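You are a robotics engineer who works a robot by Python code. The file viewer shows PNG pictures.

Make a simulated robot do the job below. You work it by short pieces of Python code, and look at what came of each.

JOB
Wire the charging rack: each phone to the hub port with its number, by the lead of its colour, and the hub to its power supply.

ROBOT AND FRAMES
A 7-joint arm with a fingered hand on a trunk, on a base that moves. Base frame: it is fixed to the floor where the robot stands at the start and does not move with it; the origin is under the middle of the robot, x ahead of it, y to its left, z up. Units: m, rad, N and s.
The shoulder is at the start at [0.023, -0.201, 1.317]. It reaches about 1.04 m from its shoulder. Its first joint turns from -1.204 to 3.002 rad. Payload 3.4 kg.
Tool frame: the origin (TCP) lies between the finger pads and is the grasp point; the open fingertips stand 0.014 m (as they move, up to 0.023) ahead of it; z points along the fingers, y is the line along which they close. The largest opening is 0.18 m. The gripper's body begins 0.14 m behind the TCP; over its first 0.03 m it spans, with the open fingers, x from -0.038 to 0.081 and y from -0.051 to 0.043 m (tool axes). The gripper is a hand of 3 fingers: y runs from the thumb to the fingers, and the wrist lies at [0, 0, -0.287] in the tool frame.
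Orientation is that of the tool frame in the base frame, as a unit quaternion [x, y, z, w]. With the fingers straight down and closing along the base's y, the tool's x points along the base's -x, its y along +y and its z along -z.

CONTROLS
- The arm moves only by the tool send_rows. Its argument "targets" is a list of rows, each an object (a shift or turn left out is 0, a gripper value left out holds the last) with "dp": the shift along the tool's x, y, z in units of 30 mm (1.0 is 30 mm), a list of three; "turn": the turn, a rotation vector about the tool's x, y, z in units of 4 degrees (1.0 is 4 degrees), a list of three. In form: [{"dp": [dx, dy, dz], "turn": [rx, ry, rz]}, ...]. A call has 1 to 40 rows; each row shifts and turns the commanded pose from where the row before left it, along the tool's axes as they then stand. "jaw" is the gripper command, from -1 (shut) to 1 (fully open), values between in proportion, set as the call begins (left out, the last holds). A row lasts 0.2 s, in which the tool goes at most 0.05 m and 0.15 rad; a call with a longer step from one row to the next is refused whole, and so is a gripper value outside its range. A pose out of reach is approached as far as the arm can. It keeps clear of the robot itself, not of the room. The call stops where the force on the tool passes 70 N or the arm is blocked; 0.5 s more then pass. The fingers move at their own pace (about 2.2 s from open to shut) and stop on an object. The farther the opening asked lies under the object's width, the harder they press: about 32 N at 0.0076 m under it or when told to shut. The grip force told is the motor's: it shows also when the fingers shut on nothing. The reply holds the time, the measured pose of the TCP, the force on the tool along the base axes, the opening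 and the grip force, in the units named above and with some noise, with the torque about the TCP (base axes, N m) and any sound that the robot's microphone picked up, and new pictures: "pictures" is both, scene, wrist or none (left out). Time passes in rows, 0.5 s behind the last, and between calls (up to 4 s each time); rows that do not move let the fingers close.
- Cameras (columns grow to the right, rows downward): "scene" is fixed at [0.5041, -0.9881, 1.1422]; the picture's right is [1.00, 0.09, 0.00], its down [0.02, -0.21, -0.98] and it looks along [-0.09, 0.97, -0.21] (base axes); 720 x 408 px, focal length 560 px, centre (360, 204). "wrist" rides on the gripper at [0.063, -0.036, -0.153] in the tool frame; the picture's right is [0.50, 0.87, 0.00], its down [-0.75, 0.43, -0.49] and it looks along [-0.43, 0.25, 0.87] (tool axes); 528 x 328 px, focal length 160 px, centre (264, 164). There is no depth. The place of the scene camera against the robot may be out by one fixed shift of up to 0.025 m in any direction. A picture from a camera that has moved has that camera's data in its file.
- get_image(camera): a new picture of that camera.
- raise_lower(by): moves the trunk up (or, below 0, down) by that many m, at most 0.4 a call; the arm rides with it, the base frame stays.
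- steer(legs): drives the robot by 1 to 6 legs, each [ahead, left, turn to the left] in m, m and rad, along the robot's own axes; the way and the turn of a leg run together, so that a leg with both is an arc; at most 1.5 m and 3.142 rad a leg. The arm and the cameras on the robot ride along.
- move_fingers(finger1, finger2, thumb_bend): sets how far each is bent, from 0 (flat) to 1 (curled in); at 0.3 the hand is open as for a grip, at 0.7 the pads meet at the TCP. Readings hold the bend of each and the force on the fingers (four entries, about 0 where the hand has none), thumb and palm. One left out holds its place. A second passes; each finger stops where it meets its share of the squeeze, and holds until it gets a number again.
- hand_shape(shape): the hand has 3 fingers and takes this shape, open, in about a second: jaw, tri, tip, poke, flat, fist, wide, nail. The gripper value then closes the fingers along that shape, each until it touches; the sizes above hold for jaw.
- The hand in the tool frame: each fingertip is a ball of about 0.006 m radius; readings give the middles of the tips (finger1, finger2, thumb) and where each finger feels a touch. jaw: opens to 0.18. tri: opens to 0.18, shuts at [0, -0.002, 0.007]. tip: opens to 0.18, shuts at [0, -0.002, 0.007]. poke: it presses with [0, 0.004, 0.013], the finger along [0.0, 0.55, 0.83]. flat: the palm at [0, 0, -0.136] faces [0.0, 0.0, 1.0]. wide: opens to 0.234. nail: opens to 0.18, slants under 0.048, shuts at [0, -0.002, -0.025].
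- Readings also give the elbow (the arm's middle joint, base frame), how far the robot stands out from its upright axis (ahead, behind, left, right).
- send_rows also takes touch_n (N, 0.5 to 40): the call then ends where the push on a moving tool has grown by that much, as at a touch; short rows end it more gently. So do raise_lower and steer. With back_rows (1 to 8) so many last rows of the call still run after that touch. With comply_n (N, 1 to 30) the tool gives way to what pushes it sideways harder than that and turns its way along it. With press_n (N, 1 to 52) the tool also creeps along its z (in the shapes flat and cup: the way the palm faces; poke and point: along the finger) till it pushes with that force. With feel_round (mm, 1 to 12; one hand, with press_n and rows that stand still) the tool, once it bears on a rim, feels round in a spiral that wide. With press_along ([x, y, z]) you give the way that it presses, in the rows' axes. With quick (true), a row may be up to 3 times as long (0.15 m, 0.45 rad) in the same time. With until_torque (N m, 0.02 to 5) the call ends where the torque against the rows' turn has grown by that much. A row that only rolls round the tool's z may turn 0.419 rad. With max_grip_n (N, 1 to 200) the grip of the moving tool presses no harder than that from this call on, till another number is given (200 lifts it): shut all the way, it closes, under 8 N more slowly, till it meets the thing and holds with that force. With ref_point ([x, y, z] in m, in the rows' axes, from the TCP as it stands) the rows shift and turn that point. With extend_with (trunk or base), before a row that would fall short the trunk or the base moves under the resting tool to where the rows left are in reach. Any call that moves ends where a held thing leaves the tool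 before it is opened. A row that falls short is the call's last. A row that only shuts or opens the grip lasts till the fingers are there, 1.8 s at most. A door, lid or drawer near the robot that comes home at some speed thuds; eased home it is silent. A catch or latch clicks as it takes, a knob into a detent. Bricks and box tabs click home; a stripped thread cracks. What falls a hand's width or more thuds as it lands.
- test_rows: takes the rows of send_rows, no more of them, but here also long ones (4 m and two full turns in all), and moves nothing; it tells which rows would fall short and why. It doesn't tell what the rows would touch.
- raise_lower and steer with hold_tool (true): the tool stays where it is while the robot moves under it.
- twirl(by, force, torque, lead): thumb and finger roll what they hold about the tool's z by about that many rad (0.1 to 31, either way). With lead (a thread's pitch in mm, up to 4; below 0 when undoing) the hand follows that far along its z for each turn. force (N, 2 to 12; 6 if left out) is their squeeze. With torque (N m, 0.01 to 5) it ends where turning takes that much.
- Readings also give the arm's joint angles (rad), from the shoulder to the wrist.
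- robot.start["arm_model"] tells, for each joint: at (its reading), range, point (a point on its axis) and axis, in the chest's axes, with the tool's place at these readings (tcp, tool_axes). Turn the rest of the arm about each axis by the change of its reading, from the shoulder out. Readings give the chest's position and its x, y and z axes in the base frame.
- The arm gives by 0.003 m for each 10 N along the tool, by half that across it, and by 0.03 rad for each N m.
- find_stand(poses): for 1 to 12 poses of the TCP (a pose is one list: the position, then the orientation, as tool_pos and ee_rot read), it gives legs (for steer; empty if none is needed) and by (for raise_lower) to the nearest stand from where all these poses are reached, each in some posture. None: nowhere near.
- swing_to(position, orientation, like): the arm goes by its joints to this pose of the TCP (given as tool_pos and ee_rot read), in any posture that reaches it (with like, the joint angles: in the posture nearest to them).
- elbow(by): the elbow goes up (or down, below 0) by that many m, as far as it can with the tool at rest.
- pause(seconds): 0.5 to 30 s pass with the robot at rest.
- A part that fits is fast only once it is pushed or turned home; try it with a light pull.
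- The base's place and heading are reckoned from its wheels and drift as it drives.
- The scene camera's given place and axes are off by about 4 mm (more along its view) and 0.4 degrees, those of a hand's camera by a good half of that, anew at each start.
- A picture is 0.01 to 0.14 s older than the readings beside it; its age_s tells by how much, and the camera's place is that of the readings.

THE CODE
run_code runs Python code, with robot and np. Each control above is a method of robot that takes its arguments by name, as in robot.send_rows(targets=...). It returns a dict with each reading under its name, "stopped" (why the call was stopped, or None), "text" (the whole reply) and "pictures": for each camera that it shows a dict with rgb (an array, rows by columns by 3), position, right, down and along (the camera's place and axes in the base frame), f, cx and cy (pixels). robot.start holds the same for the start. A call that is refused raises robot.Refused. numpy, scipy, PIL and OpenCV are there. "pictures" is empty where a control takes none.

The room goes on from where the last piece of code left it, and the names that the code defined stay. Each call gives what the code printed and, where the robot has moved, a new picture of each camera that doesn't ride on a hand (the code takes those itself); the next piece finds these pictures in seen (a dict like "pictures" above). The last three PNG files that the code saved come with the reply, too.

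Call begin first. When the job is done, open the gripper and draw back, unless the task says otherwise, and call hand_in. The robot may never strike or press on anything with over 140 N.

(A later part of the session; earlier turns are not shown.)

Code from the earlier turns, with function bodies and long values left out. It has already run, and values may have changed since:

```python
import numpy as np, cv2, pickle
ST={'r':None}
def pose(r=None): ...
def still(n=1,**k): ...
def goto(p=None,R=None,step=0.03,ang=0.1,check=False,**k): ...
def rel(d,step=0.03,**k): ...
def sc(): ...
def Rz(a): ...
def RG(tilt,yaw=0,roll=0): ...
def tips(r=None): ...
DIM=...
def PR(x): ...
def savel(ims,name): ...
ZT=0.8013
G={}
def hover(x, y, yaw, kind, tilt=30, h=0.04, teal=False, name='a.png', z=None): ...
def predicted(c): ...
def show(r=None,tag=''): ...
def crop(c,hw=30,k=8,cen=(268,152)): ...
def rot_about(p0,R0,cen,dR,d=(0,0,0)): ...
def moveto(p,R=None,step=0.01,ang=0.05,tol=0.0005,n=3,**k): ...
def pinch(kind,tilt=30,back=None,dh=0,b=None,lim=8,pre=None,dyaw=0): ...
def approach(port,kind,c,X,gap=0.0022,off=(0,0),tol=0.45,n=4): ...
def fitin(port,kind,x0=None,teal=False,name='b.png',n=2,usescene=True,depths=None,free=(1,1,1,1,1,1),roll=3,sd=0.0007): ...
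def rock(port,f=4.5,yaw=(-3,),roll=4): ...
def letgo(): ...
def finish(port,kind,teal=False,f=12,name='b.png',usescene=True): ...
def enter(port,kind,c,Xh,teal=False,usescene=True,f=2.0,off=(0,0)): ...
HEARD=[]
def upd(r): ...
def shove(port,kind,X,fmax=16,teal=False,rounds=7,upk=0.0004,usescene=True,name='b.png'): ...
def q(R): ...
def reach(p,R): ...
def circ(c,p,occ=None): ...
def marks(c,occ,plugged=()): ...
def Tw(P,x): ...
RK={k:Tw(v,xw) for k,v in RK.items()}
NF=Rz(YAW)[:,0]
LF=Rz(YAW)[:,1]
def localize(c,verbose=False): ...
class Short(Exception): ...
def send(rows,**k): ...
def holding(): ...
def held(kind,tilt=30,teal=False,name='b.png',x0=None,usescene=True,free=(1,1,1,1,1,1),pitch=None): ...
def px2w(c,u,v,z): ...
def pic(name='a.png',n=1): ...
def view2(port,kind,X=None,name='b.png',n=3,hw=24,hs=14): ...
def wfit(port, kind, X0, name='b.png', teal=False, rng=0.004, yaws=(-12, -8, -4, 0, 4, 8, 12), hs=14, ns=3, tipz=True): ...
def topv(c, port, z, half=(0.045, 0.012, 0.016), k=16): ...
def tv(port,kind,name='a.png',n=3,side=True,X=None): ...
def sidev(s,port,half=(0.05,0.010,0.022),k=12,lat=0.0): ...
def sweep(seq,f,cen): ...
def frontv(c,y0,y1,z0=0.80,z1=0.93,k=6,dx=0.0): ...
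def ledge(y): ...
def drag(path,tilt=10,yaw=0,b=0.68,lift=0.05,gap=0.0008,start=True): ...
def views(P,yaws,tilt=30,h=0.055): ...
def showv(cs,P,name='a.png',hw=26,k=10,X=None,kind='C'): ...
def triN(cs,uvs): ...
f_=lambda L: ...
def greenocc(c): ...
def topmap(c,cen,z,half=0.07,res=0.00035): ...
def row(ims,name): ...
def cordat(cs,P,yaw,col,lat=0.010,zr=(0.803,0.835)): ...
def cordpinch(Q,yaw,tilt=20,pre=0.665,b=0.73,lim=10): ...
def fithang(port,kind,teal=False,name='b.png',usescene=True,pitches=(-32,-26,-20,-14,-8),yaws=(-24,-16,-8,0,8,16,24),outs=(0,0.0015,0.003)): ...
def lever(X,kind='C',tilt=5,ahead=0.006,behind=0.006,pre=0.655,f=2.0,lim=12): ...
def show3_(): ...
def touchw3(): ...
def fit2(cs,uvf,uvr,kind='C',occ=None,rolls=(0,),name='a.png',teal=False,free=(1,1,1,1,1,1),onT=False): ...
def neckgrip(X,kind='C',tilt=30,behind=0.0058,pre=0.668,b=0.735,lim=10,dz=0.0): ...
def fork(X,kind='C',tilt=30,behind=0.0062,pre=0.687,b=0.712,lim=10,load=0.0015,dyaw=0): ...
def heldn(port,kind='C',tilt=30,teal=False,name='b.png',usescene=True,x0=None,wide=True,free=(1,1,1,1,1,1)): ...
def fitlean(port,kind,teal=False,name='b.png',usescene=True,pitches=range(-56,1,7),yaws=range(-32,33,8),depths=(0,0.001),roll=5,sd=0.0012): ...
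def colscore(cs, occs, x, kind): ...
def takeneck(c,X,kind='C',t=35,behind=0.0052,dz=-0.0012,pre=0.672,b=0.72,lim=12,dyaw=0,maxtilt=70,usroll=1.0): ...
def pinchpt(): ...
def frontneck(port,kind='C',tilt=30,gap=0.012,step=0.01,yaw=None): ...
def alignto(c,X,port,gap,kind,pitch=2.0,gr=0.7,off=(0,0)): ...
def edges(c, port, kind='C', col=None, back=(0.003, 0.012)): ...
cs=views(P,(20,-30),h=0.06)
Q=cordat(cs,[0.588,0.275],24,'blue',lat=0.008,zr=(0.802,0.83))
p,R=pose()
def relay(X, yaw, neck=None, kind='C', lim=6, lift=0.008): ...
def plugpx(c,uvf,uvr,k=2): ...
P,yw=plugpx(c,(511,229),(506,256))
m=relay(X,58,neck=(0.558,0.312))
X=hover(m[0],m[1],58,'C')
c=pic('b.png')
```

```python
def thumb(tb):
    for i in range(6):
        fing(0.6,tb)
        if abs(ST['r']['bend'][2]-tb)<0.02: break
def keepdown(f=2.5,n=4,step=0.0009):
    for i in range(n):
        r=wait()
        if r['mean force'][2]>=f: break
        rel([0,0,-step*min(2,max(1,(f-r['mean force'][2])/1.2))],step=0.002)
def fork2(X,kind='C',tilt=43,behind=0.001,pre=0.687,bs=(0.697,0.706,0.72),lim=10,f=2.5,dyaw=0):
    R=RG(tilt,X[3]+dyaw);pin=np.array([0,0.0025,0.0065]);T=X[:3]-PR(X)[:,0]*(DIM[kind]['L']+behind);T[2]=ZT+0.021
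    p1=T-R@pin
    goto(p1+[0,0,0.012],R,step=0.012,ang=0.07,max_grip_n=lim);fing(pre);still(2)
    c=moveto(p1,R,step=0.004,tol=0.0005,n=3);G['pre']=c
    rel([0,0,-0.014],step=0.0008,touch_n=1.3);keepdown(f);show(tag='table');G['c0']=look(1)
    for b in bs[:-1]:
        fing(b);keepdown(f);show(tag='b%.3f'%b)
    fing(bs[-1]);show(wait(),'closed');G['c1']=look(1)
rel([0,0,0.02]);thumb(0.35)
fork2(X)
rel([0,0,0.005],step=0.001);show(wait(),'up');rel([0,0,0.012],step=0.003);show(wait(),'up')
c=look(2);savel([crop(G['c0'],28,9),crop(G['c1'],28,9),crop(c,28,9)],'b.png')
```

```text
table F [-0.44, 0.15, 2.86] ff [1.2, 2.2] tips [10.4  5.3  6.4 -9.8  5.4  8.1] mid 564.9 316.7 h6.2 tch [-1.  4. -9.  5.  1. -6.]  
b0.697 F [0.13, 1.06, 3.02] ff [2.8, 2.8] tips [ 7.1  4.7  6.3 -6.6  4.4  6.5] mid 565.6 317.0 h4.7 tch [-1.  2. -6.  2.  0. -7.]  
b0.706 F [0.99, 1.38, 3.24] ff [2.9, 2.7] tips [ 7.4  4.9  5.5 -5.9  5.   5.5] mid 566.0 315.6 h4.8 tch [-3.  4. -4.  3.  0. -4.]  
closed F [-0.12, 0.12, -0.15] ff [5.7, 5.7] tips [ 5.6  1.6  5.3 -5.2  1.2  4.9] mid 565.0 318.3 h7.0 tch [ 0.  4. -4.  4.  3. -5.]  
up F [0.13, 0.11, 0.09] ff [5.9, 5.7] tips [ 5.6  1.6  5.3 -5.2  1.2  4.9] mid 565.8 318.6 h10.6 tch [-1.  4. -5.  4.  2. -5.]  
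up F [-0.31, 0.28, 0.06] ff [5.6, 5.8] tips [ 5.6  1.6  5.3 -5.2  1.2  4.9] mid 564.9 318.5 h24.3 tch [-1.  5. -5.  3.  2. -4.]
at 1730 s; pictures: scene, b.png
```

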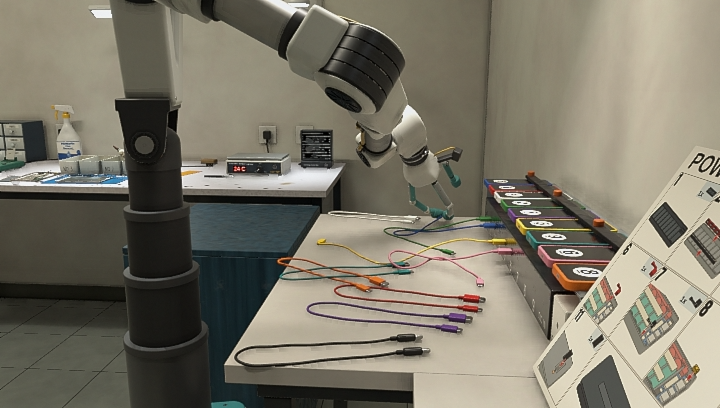

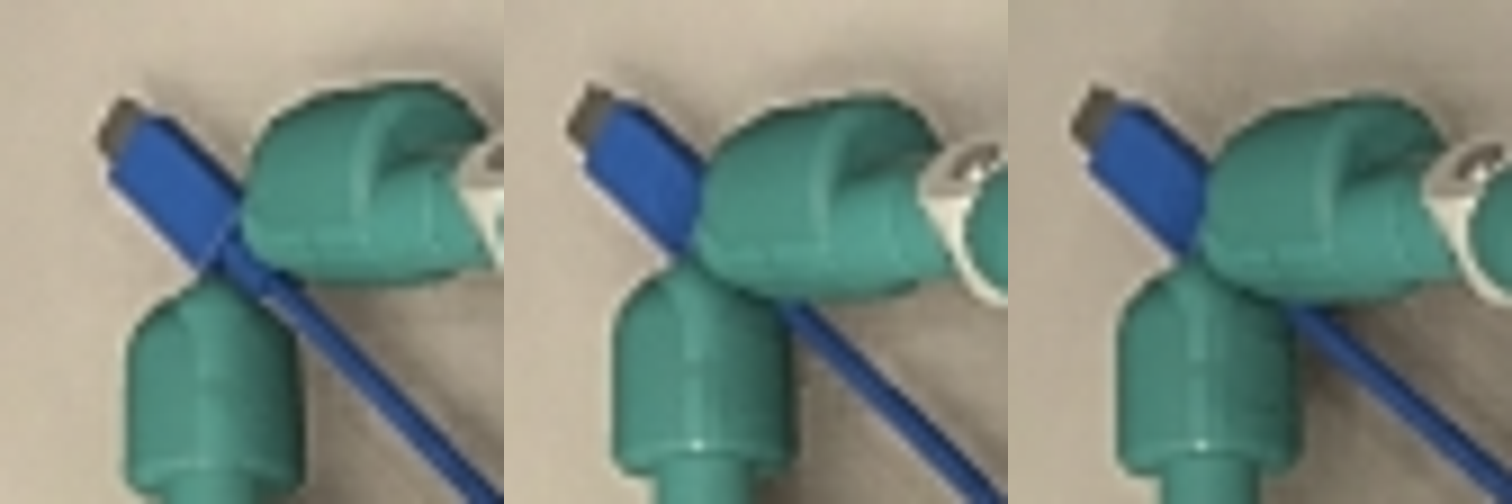

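```python
fing(None,0.05) if False else upd(robot.move_fingers(thumb_bend=0.05));upd(robot.move_fingers(thumb_bend=0.05));show(wait());print(ST['r']['bend'],ST['r']['fingertips'])
G['low']=0.004;G['tilt']=43
RK['test']=RK['p1']+LF*0.021+[0,0,-0.012]
goto(pose()[0]+[0.005,-0.012,0.008],RG(43,35),step=0.008,ang=0.04);holding()
print(tips())
frontneck('test',tilt=43,gap=0.02);print(tips())
c,X=heldn('test',tilt=43,usescene=False);c_=pic('a.png')
```

```text
F [0.2, -0.01, 0.14] ff [4.6, 4.9] tips [ 5.6  1.6  5.3 -5.5  1.   3.6] mid 564.6 318.4 h24.9 tch [-1.  3. -4.  5.  2. -7.]  
[0.71, 0.71, 0.17] [[0.0056, 0.0016, 0.0053], [-0.0055, 0.001, 0.0036], [0.0002, -0.1236, -0.0064]]
[[0.575  0.2999 0.8334]
 [0.568  0.3085 0.8351]
 [0.6404 0.3518 0.9276]]
front F [0.57, -0.31, 0.09] ff [5.0, 4.9] tips [ 5.6  1.6  5.3 -5.5  1.   3.6] mid 606.6 293.0 h31.0 tch [ 3.  3. -5.  4. -3. -7.]  
[[0.607  0.2874 0.8314]
 [0.6061 0.2985 0.8331]
 [0.6904 0.2942 0.9255]]
heldn tip [-17.    3.6  -1.8] [5.4 3.  1.9] rms 0.42 pinch [-29.6   0.2   0.4]
at 1739 s; pictures: scene, b.png, a.png
```

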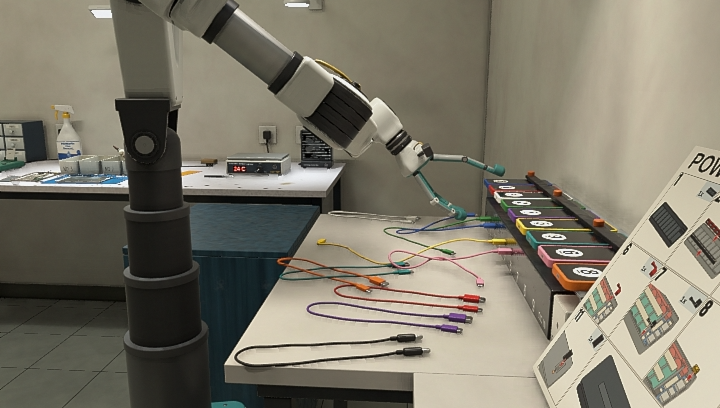

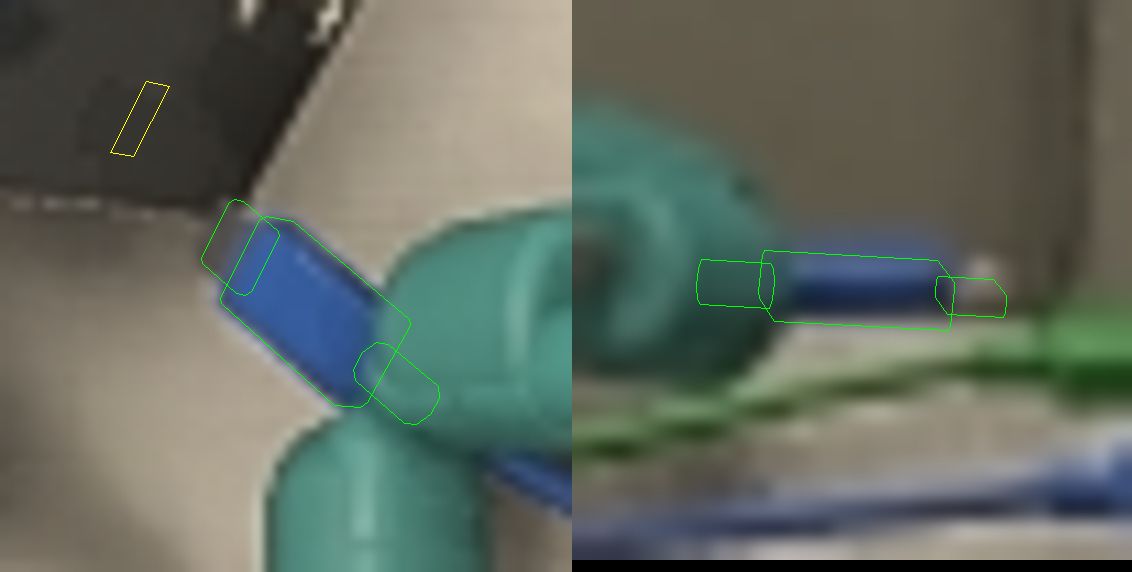

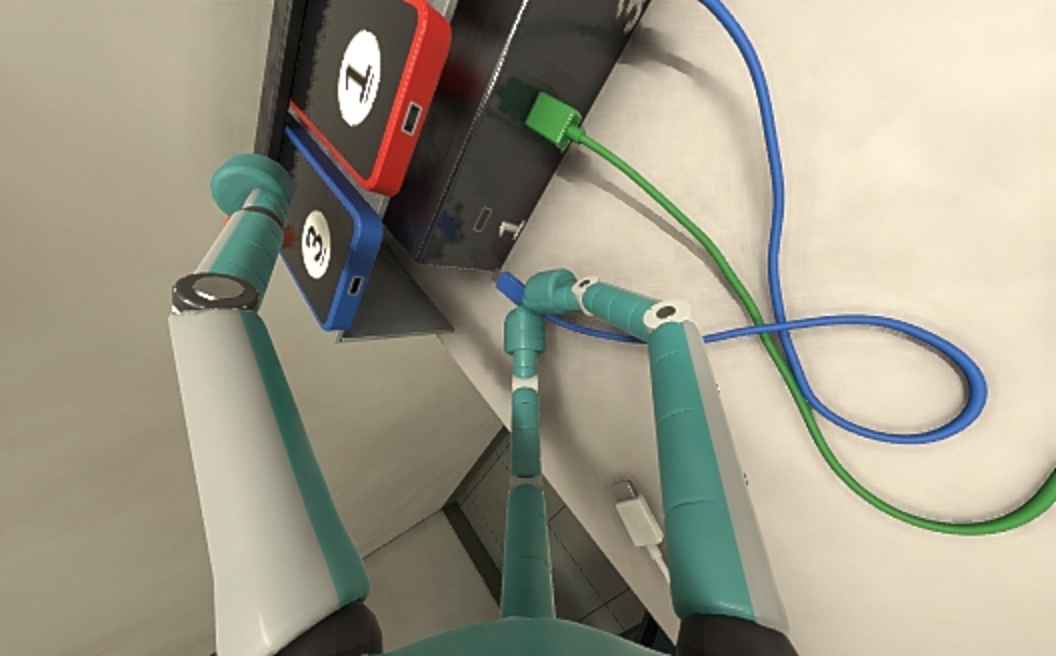

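```python
c,X=heldn('test',tilt=43,name='a.png')
alignto(c,X,'test',0.004,'C',pitch=1.5,off=(-0.002,0.002))
rel(NF*0.007,step=0.0006,touch_n=1.3);show(wait(),'touch')
for i in range(6):
    rel(NF*0.0009+[0,0,0.00035],step=0.001);r=wait();show(r,'p%d'%i)
    if min(r['finger forces'][:2])<1 or r['mean force'][0]<-7: break
c=tv('test','C','b.png')
```

```text
heldn tip [-18.    2.6   0.3] [4.  0.  2.2] rms 0.50 pinch [-28.5   0.3   0.2]
touch F [-0.52, -0.01, 0.11] ff [5.2, 5.0] tips [ 5.6  1.6  5.3 -5.5  1.   3.6] mid 623.5 290.6 h34.0 tch [ 4.  2. -5.  4. -3. -6.]  
p0 F [-2.02, -0.29, -0.21] ff [5.4, 5.6] tips [ 4.9  2.8  5.1 -4.6  2.   4.6] mid 623.1 291.6 h33.4 tch [ 4.  2. -6.  4. -2. -4.]  
p1 F [-2.35, -0.22, 0.05] ff [5.2, 5.6] tips [ 4.9  2.8  5.1 -4.6  2.   4.6] mid 623.1 291.5 h33.4 tch [ 3.  1. -6.  4. -2. -6.]  
p2 F [-3.97, 0.4, 0.28] ff [5.3, 6.0] tips [ 4.9  2.8  5.1 -4.6  3.6  3.5] mid 624.2 290.5 h33.5 tch [ 3.  1. -5.  5. -1. -4.]  
p3 F [-4.13, 0.09, 0.08] ff [5.3, 6.0] tips [ 4.9  2.8  5.1 -4.6  3.6  3.5] mid 624.2 290.5 h33.5 tch [ 2.  1. -5.  6. -1. -5.]  
p4 F [-6.0, -0.23, -0.08] ff [6.4, 6.5] tips [ 4.9  3.   5.7 -5.   3.1  4.7] mid 626.4 291.7 h34.7 tch [ 3.  1. -5.  4. -2. -5.]  
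p5 F [-6.63, -0.42, -0.02] ff [6.7, 6.6] tips [ 6.1  5.2  4.6 -5.   3.1  4.7] mid 625.6 291.2 h34.4 tch [ 5.  2. -4.  4. -1. -4.]
at 1750 s; pictures: scene, a.png, b.png
```

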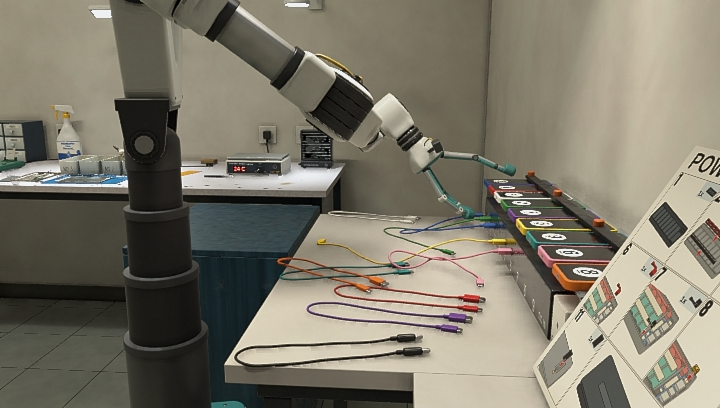

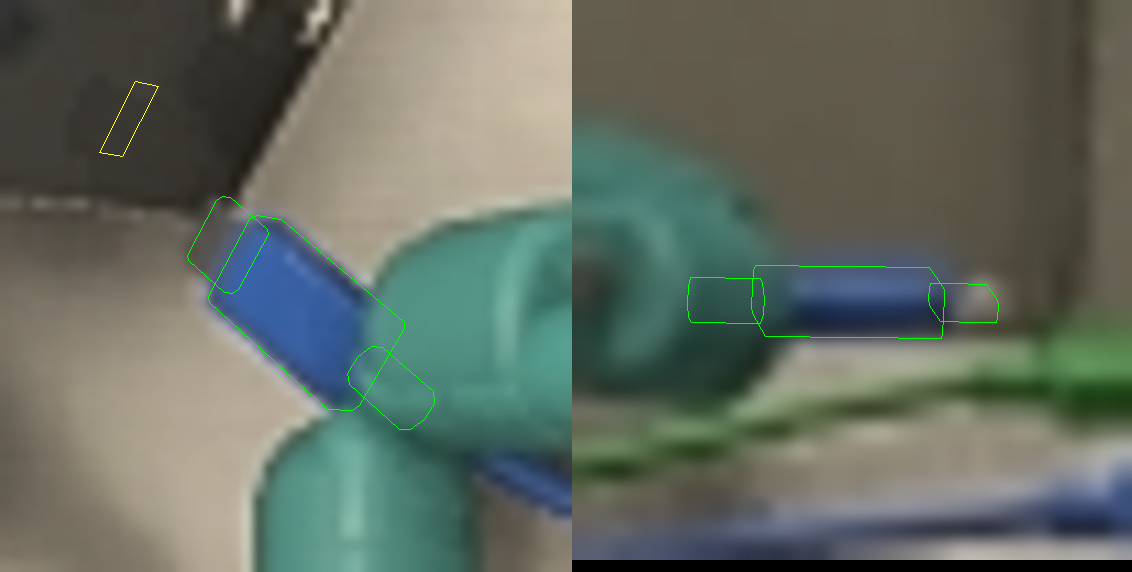

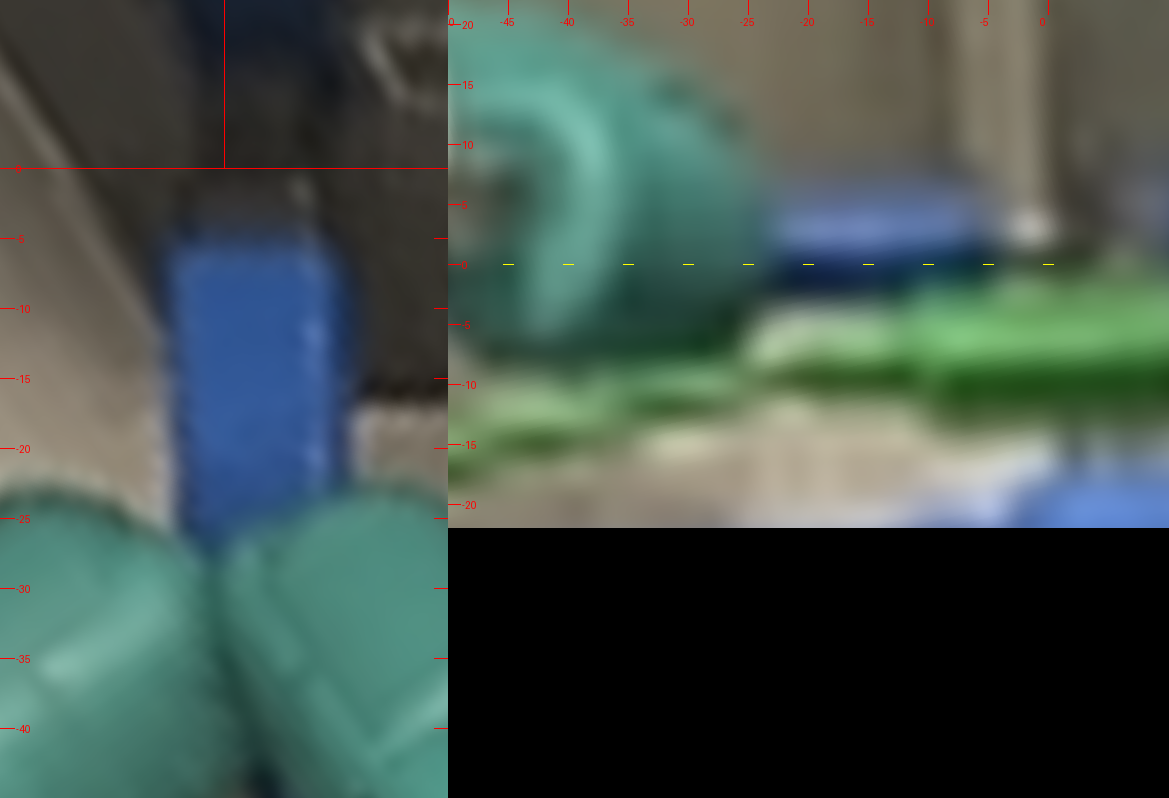

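```python
rel(-NF*0.006+[0,0,-0.002],step=0.002);rel(-NF*0.012,step=0.004);show(wait());holding()
frontneck('blue',tilt=43,gap=0.014,step=0.007);holding()
c,X=heldn('blue',tilt=43,name='a.png')
alignto(c,X,'blue',0.004,'C',pitch=1.5)
c=localize(look(2));c,X=heldn('blue',tilt=43,x0=predicted(c))
c_=tv('blue','C','m.png')
```

```text
F [-0.35, -0.1, -0.49] ff [4.5, 4.5] tips [ 5.3  0.4  4.7 -4.8  1.6  3.4] mid 611.3 289.0 h33.5 tch [ 2.  1. -6.  4. -2. -6.]  
front F [-0.23, 0.3, -0.37] ff [4.7, 4.5] tips [ 5.3  0.4  4.7 -4.8  1.6  3.4] mid 614.4 322.4 h103.4 tch [ 3.  3. -6.  4. -2. -7.]  
heldn tip [-11.7   2.7   2.5] [ 4.9 -3.4  4.8] rms 0.31 pinch [-26.6   0.7   1.4]
heldn tip [-4.3  0.8 -0.6] [1.6 2.5 0.7] rms 0.33 pinch [-26.9   0.8   1.8]
at 1757 s; pictures: scene, a.png, b.png, m.png
```

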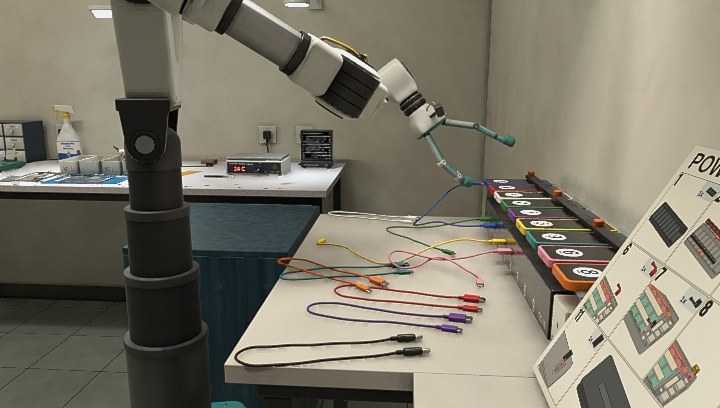

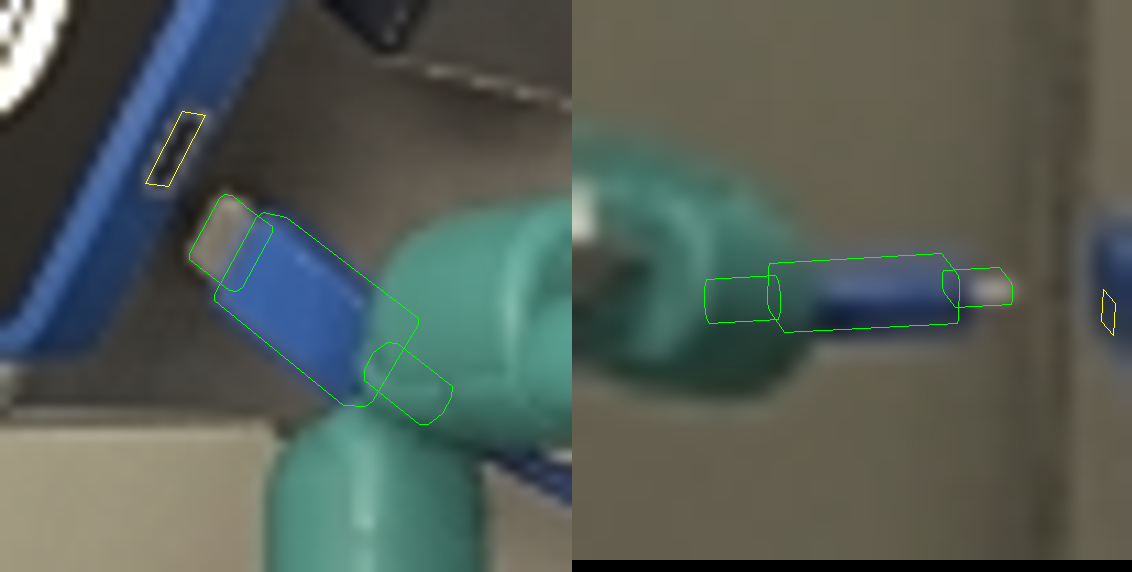

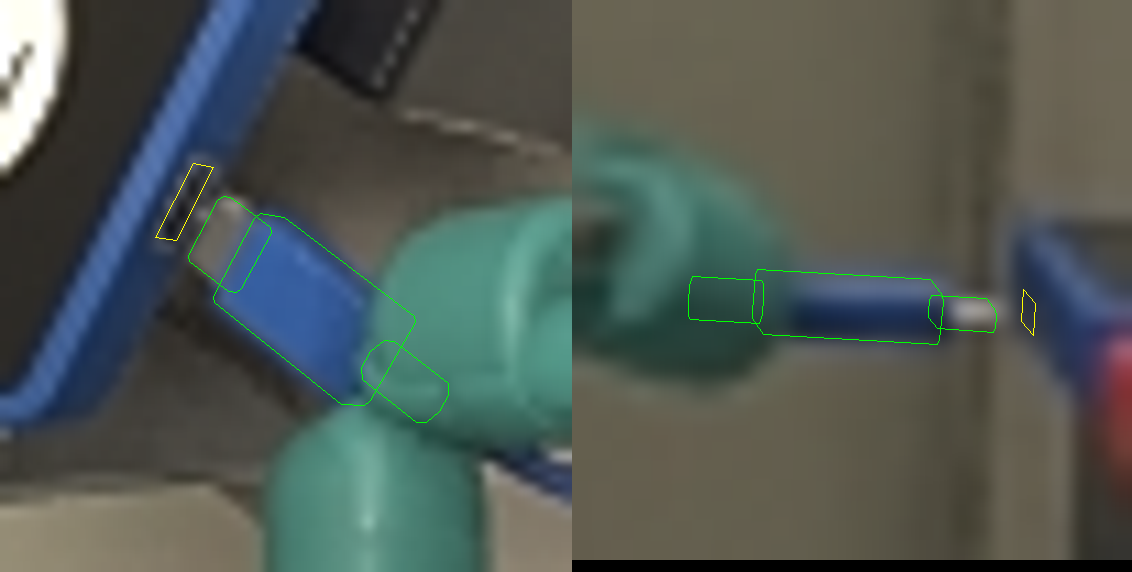

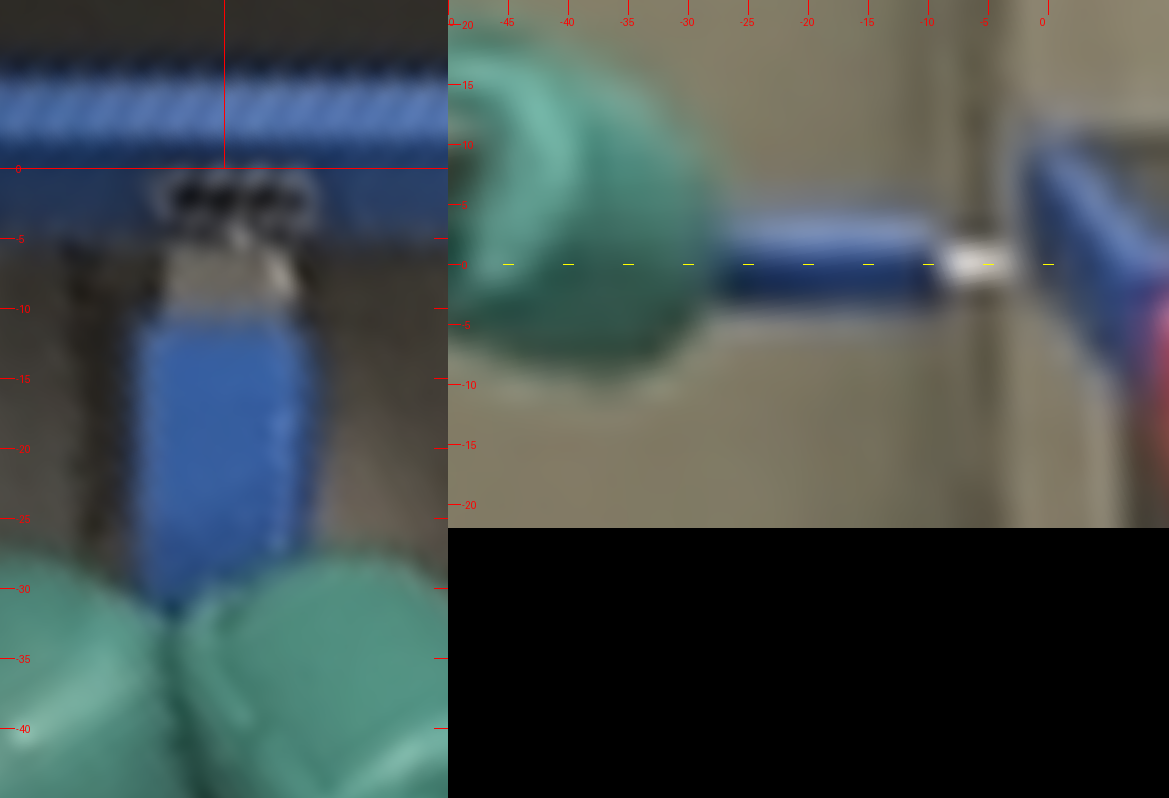

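```python
c,X=approach('blue','C',c,X,gap=0.0026,tol=0.45,off=(0.0001,-0.0001),n=3)
rel(NF*0.006,step=0.0005,touch_n=1.3);show(wait(),'touch');holding()
c,X=fitin('blue','C',None,depths=[0,.001,.002])
c_=tv('blue','C','m.png')
```

```text
appr [-2.3 -0.3 -1.1]
appr [-2.3 -0.3 -1.2]
appr [-2.3  1.2 -0.3]
touch F [-0.37, 0.7, -0.45] ff [4.6, 4.7] tips [ 5.3  0.4  4.7 -4.8  1.6  3.4] mid 625.4 323.0 h105.4 tch [ 1.  3. -6.  4. -2. -7.]  
fit [1.8 3.9 0.2] rms 0.33 tip [-0.8  0.1 -0.1]
at 1762 s; pictures: scene, b.png, m.png
```

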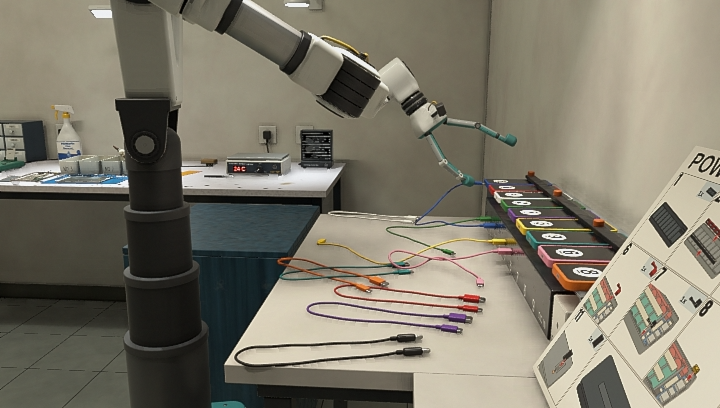

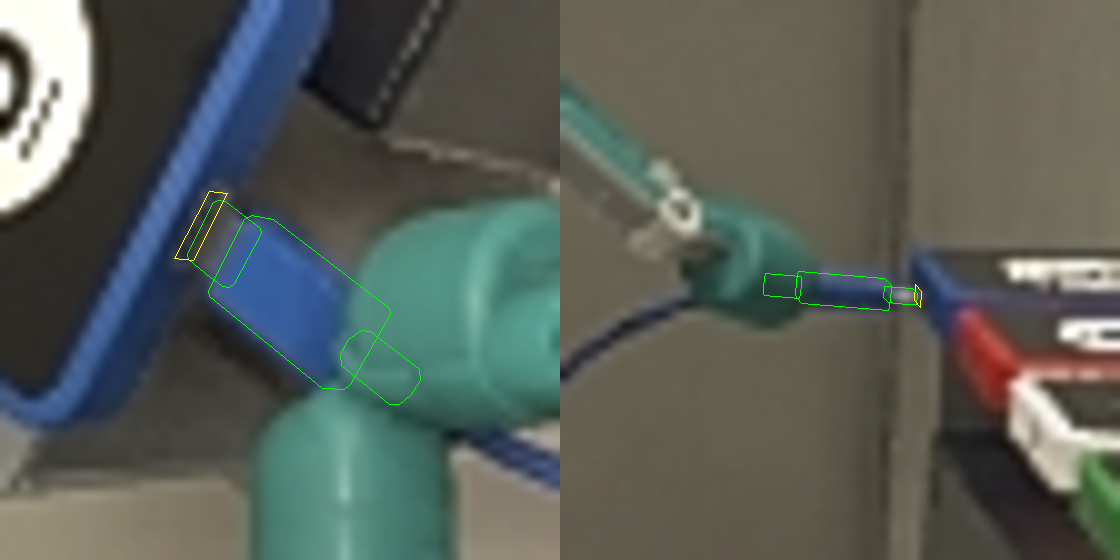

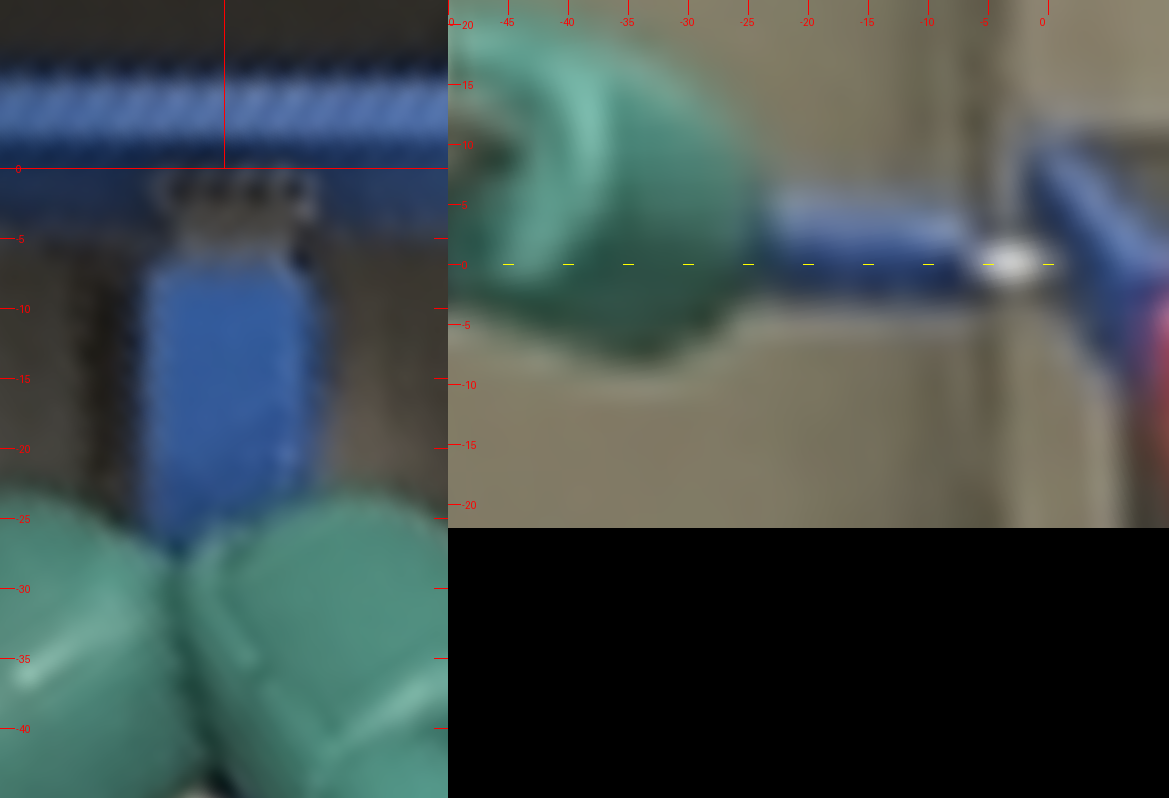

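```python
def steps(n,fmax,up=0.0003,step=0.0009):
    n0=len(HEARD);F=0
    for i in range(n):
        rel(NF*step+[0,0,up if F>0.8 else 0],step=0.001);r=wait();show(r,'p%d'%i);F=-r['mean force'][0]
        if min(r['finger forces'][:2])<1 or F>fmax or any('snap' in h or 'click' in h for h in HEARD[n0:]): break
steps(5,3.2,up=0.0002)
c,X=fitin('blue','C',None,depths=[0,.001,.002])
c_=tv('blue','C','m.png')
```

```text
p0 F [-1.0, 0.05, -0.15] ff [4.9, 4.5] tips [ 5.3  0.4  4.7 -4.8  1.6  3.4] mid 625.4 323.5 h105.3 tch [ 0.  2. -6.  2. -3. -7.]  
p1 F [-2.46, -0.59, -0.02] ff [5.7, 4.7] tips [ 5.1  1.9  4.8 -4.8  1.6  3.4] mid 624.2 322.9 h105.4 tch [ 3.  1. -6.  2. -2. -7.]  
p2 F [-2.43, -0.1, -0.13] ff [5.6, 5.0] tips [ 5.1  1.9  4.8 -4.8  1.6  3.4] mid 625.1 322.9 h106.0 tch [ 3.  1. -5.  3. -2. -7.]  
p3 F [-4.04, -0.13, 0.03] ff [6.0, 5.8] tips [ 5.1  1.9  4.8 -5.6  3.2  3.9] mid 624.9 323.9 h104.9 tch [ 3.  2. -6.  3. -3. -6.]  
fit [0.9 3.  0.3] rms 0.31 tip [ 0.5  0.1 -0. ]
at 1766 s; pictures: scene, b.png, m.png
```

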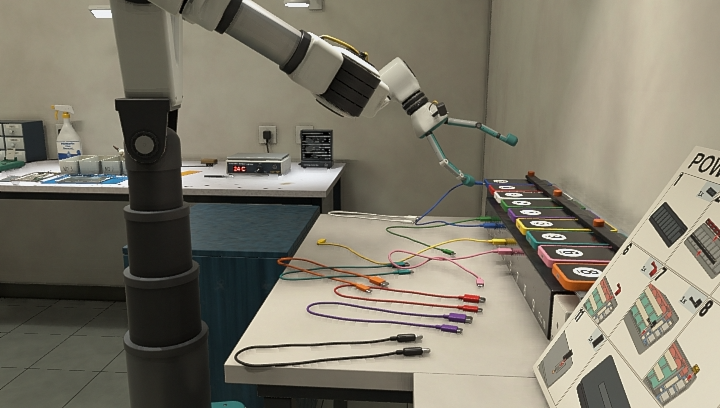

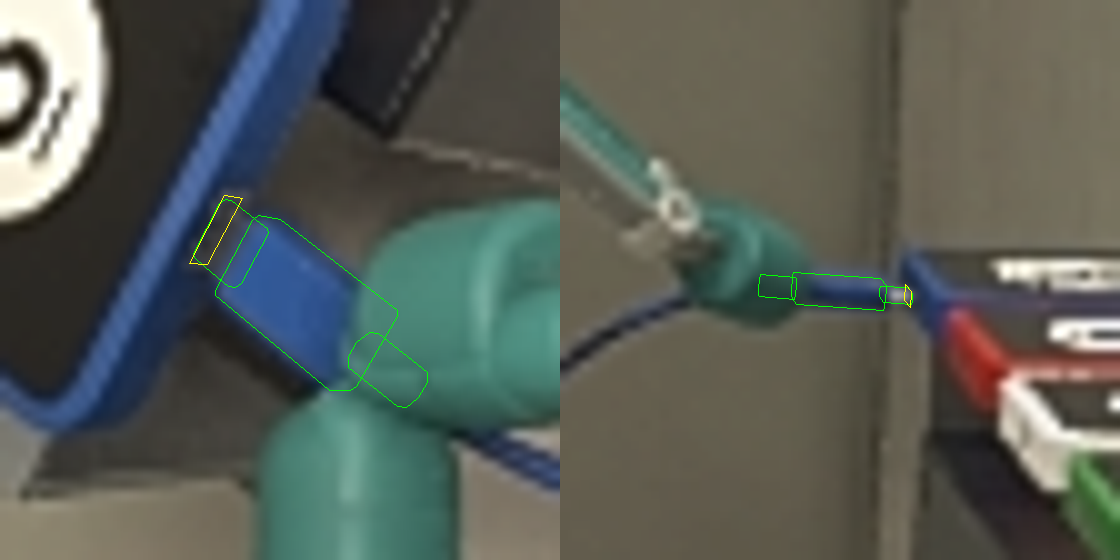

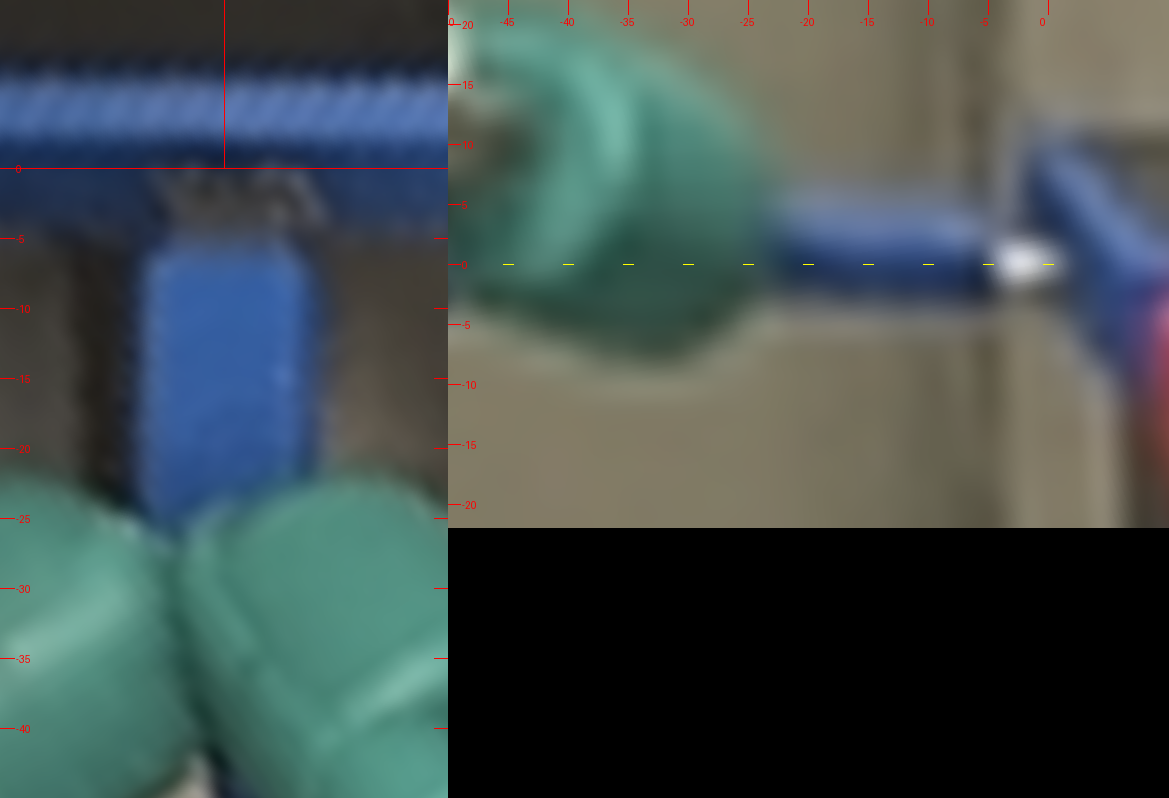

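```python
steps(6,7.5,up=0.00012)
c,X=fitin('blue','C',None,depths=[.001,.002,.003,.004,.005,.006])
c_=tv('blue','C','m.png')
```

```text
p0 F [-4.75, -0.69, 0.68] ff [6.9, 5.4] tips [ 6.2  3.5  4.9 -5.6  3.2  3.9] mid 624.8 323.8 h103.4 tch [ 4.  1. -5.  3. -3. -6.]  
p1 F [-5.47, -0.27, 0.34] ff [5.8, 4.7] tips [ 6.2  3.5  4.9 -4.3  4.1  3.8] mid 626.2 322.9 h104.1 tch [ 4.  1. -4.  4. -1. -7.]  
p2 F [-5.45, -0.37, 0.27] ff [6.1, 4.7] tips [ 5.7  3.5  5.5 -3.3  4.1  3.8] mid 627.2 322.8 h103.1 tch [ 4. -0. -4.  4. -1. -6.]  
p3 F [-6.09, -0.65, 0.07] ff [6.2, 4.5] tips [ 7.   3.9  5.8 -3.3  4.1  3.8] mid 627.4 322.4 h103.2 tch [ 4.  0. -3.  3. -0. -6.]  
p4 F [-6.56, 0.11, 0.12] ff [5.8, 4.8] tips [ 7.6  5.2  6.1 -3.3  4.1  3.8] mid 628.4 323.1 h104.0 tch [ 4.  0. -4.  4. -1. -5.]  
p5 F [-6.65, 0.11, 0.18] ff [5.7, 5.0] tips [ 7.6  5.2  6.1 -3.3  4.1  3.8] mid 628.4 323.1 h104.1 tch [ 5. -0. -4.  5. -1. -6.]  
fit [ 0.1 -0.7  1.3] rms 0.34 tip [ 1.3  0.1 -0. ]
at 1772 s; pictures: scene, b.png, m.png
```

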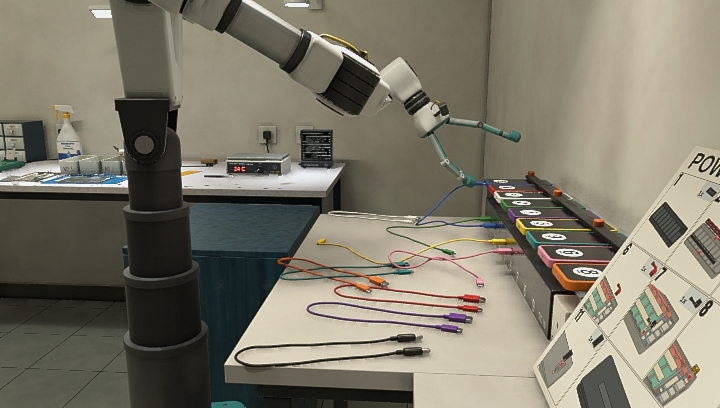

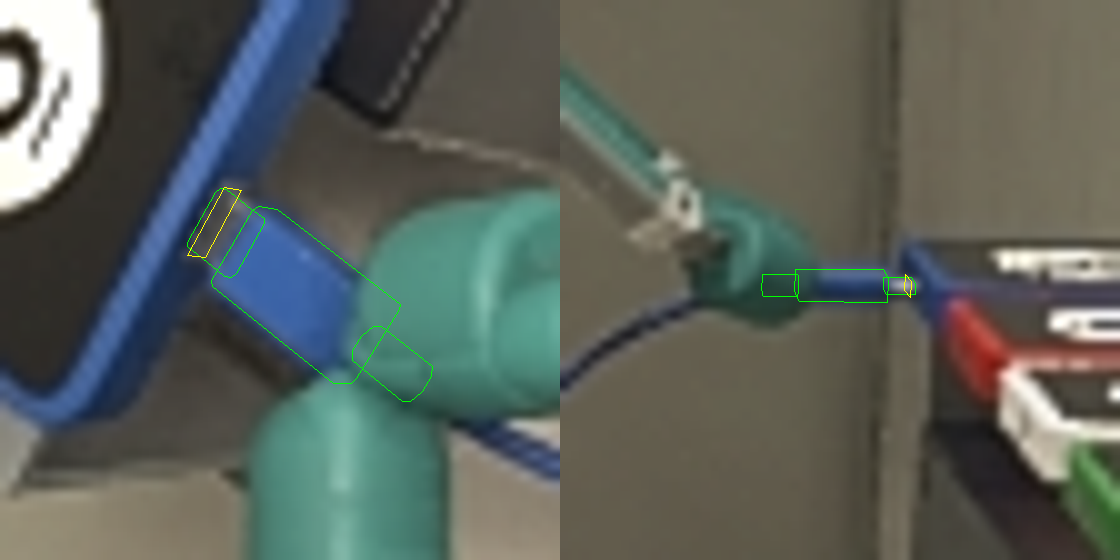

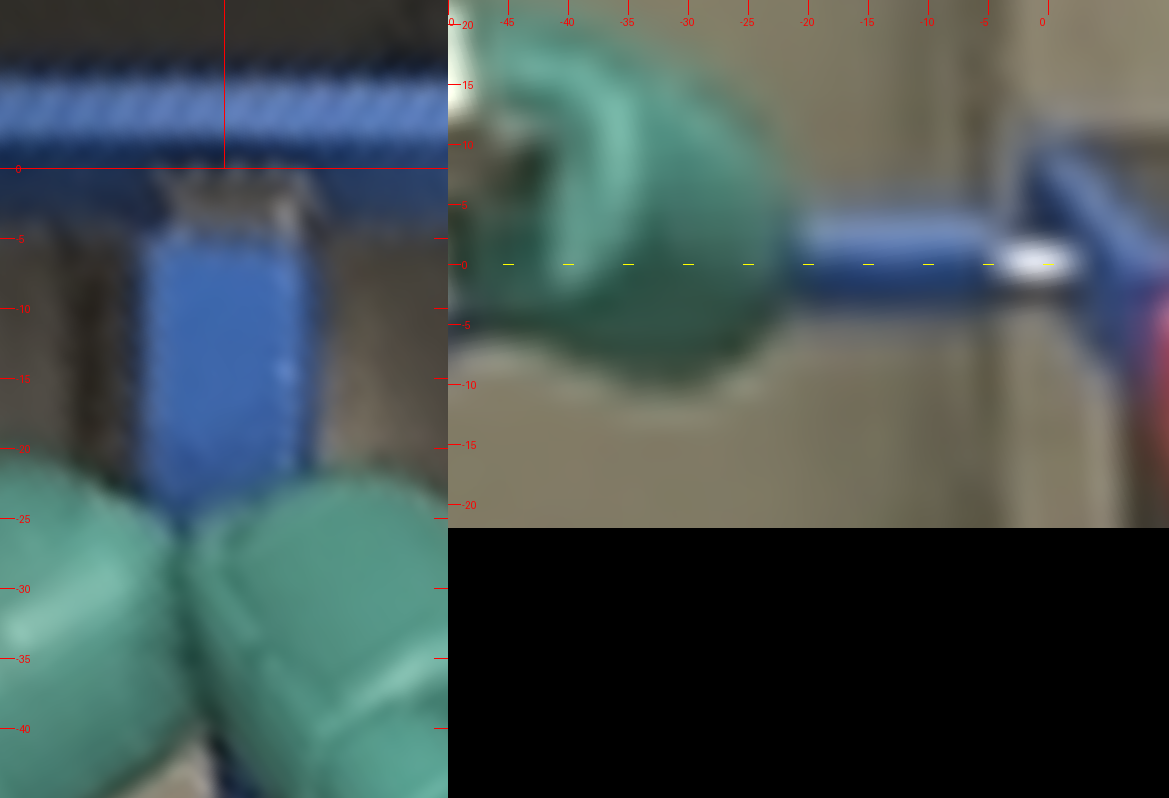

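```python
send([{'dp':[0,0,0]}],max_grip_n=20)
steps(7,11,up=0.0004)
c,X=fitin('blue','C',None,depths=[.001,.002,.003,.004,.005,.006])
c_=tv('blue','C','m.png')
```

```text
p0 F [-7.3, -0.23, -0.11] ff [6.0, 5.5] tips [ 6.8  5.9  6.3 -3.3  4.1  3.8] mid 627.9 323.9 h102.6 tch [ 4. -1. -4.  4. -0. -6.]  
p1 F [-7.3, 0.19, 0.38] ff [6.3, 5.7] tips [ 6.8  5.9  6.3 -4.1  6.   3.5] mid 626.9 323.2 h103.3 tch [ 4. -1. -3.  7. -2. -4.]  
p2 F [-9.05, 0.14, 0.3] ff [6.8, 6.1] tips [ 7.   6.5  5.5 -2.9  6.   4.3] mid 627.9 323.7 h102.4 tch [ 4. -1. -4.  5. -0. -5.]  
p3 F [-8.72, 0.33, 0.19] ff [6.7, 6.1] tips [ 6.9  7.5  6.3 -2.9  6.   4.3] mid 627.6 322.4 h102.9 tch [ 5.  0. -4.  5. -0. -4.]  
!! stopped in row 1: the held thing left the tool; the commanded pose is now the measured one
p4 F [0.19, -0.35, 0.39] ff [0.0, 0.0] tips [ 7.5  3.3  6.2 -2.   1.2  3.4] mid 638.3 320.2 h106.7 tch [nan nan nan nan nan nan]  
fit [-6.4 -1.7  0.1] rms 0.28 tip [ 2.3 -0.3  0.1]
at 1778 s; pictures: scene, b.png, m.png
```

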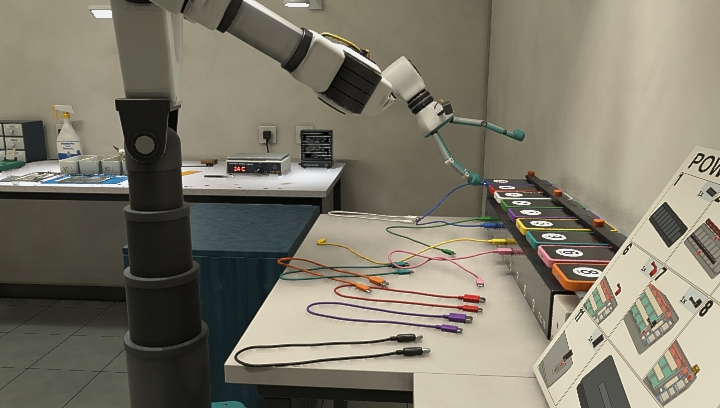

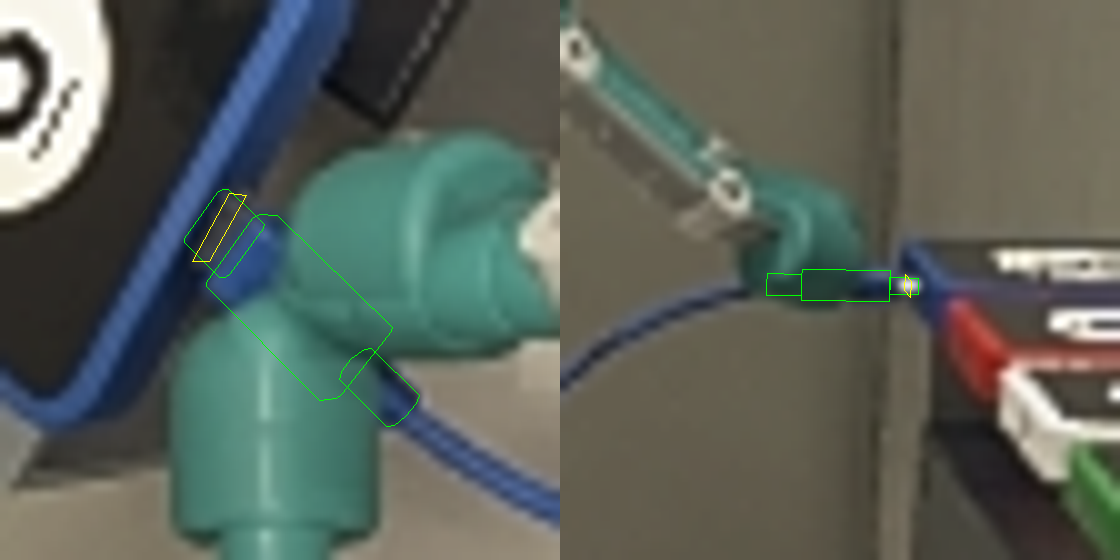

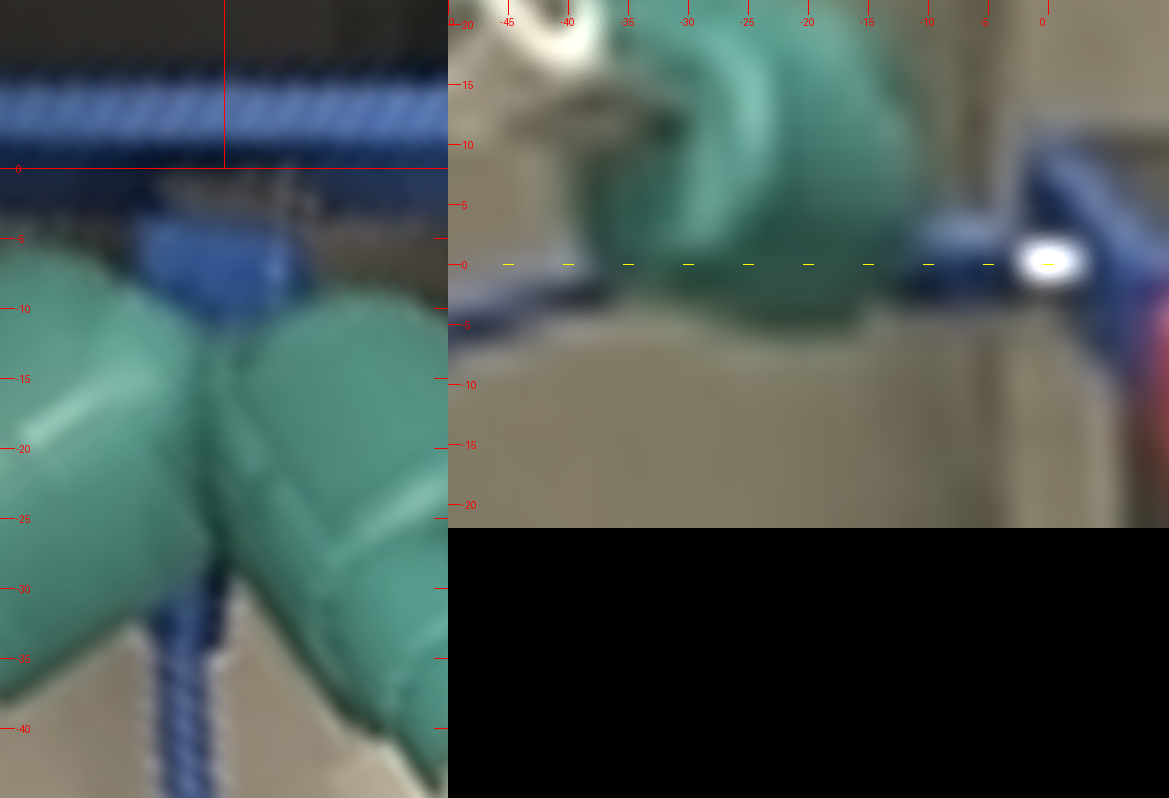

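```python
rel([-0.002,0,0.006],step=0.003);upd(robot.move_fingers(finger1=0.64,finger2=0.64));rel([-0.022,0,0.012],step=0.006);still(1)
c,X=fitin('blue','C',None,depths=[.002,.003,.004],name='m.png')
takeneck(c,X,t=43,behind=0.0048,dz=-0.0008,lim=16,usroll=0)
c,X=fitin('blue','C',X)
```

```text
fit [-7.  -1.   0.7] rms 0.33 tip [ 1.9 -0.2 -0. ]
neck F [-0.63, -0.18, 0.39] ff [7.8, 7.3] tips [ 6.5  2.9  5.9 -5.7  4.4  4.6] mid 627.6 325.0 h96.8 tch [-0.  4.  1.  1. -3.  1.]  
fit [-5.2  1.9  0.9] rms 0.27 tip [ 1.5 -0.1  0. ]
at 1790 s; pictures: scene, m.png, a.png, b.png
```

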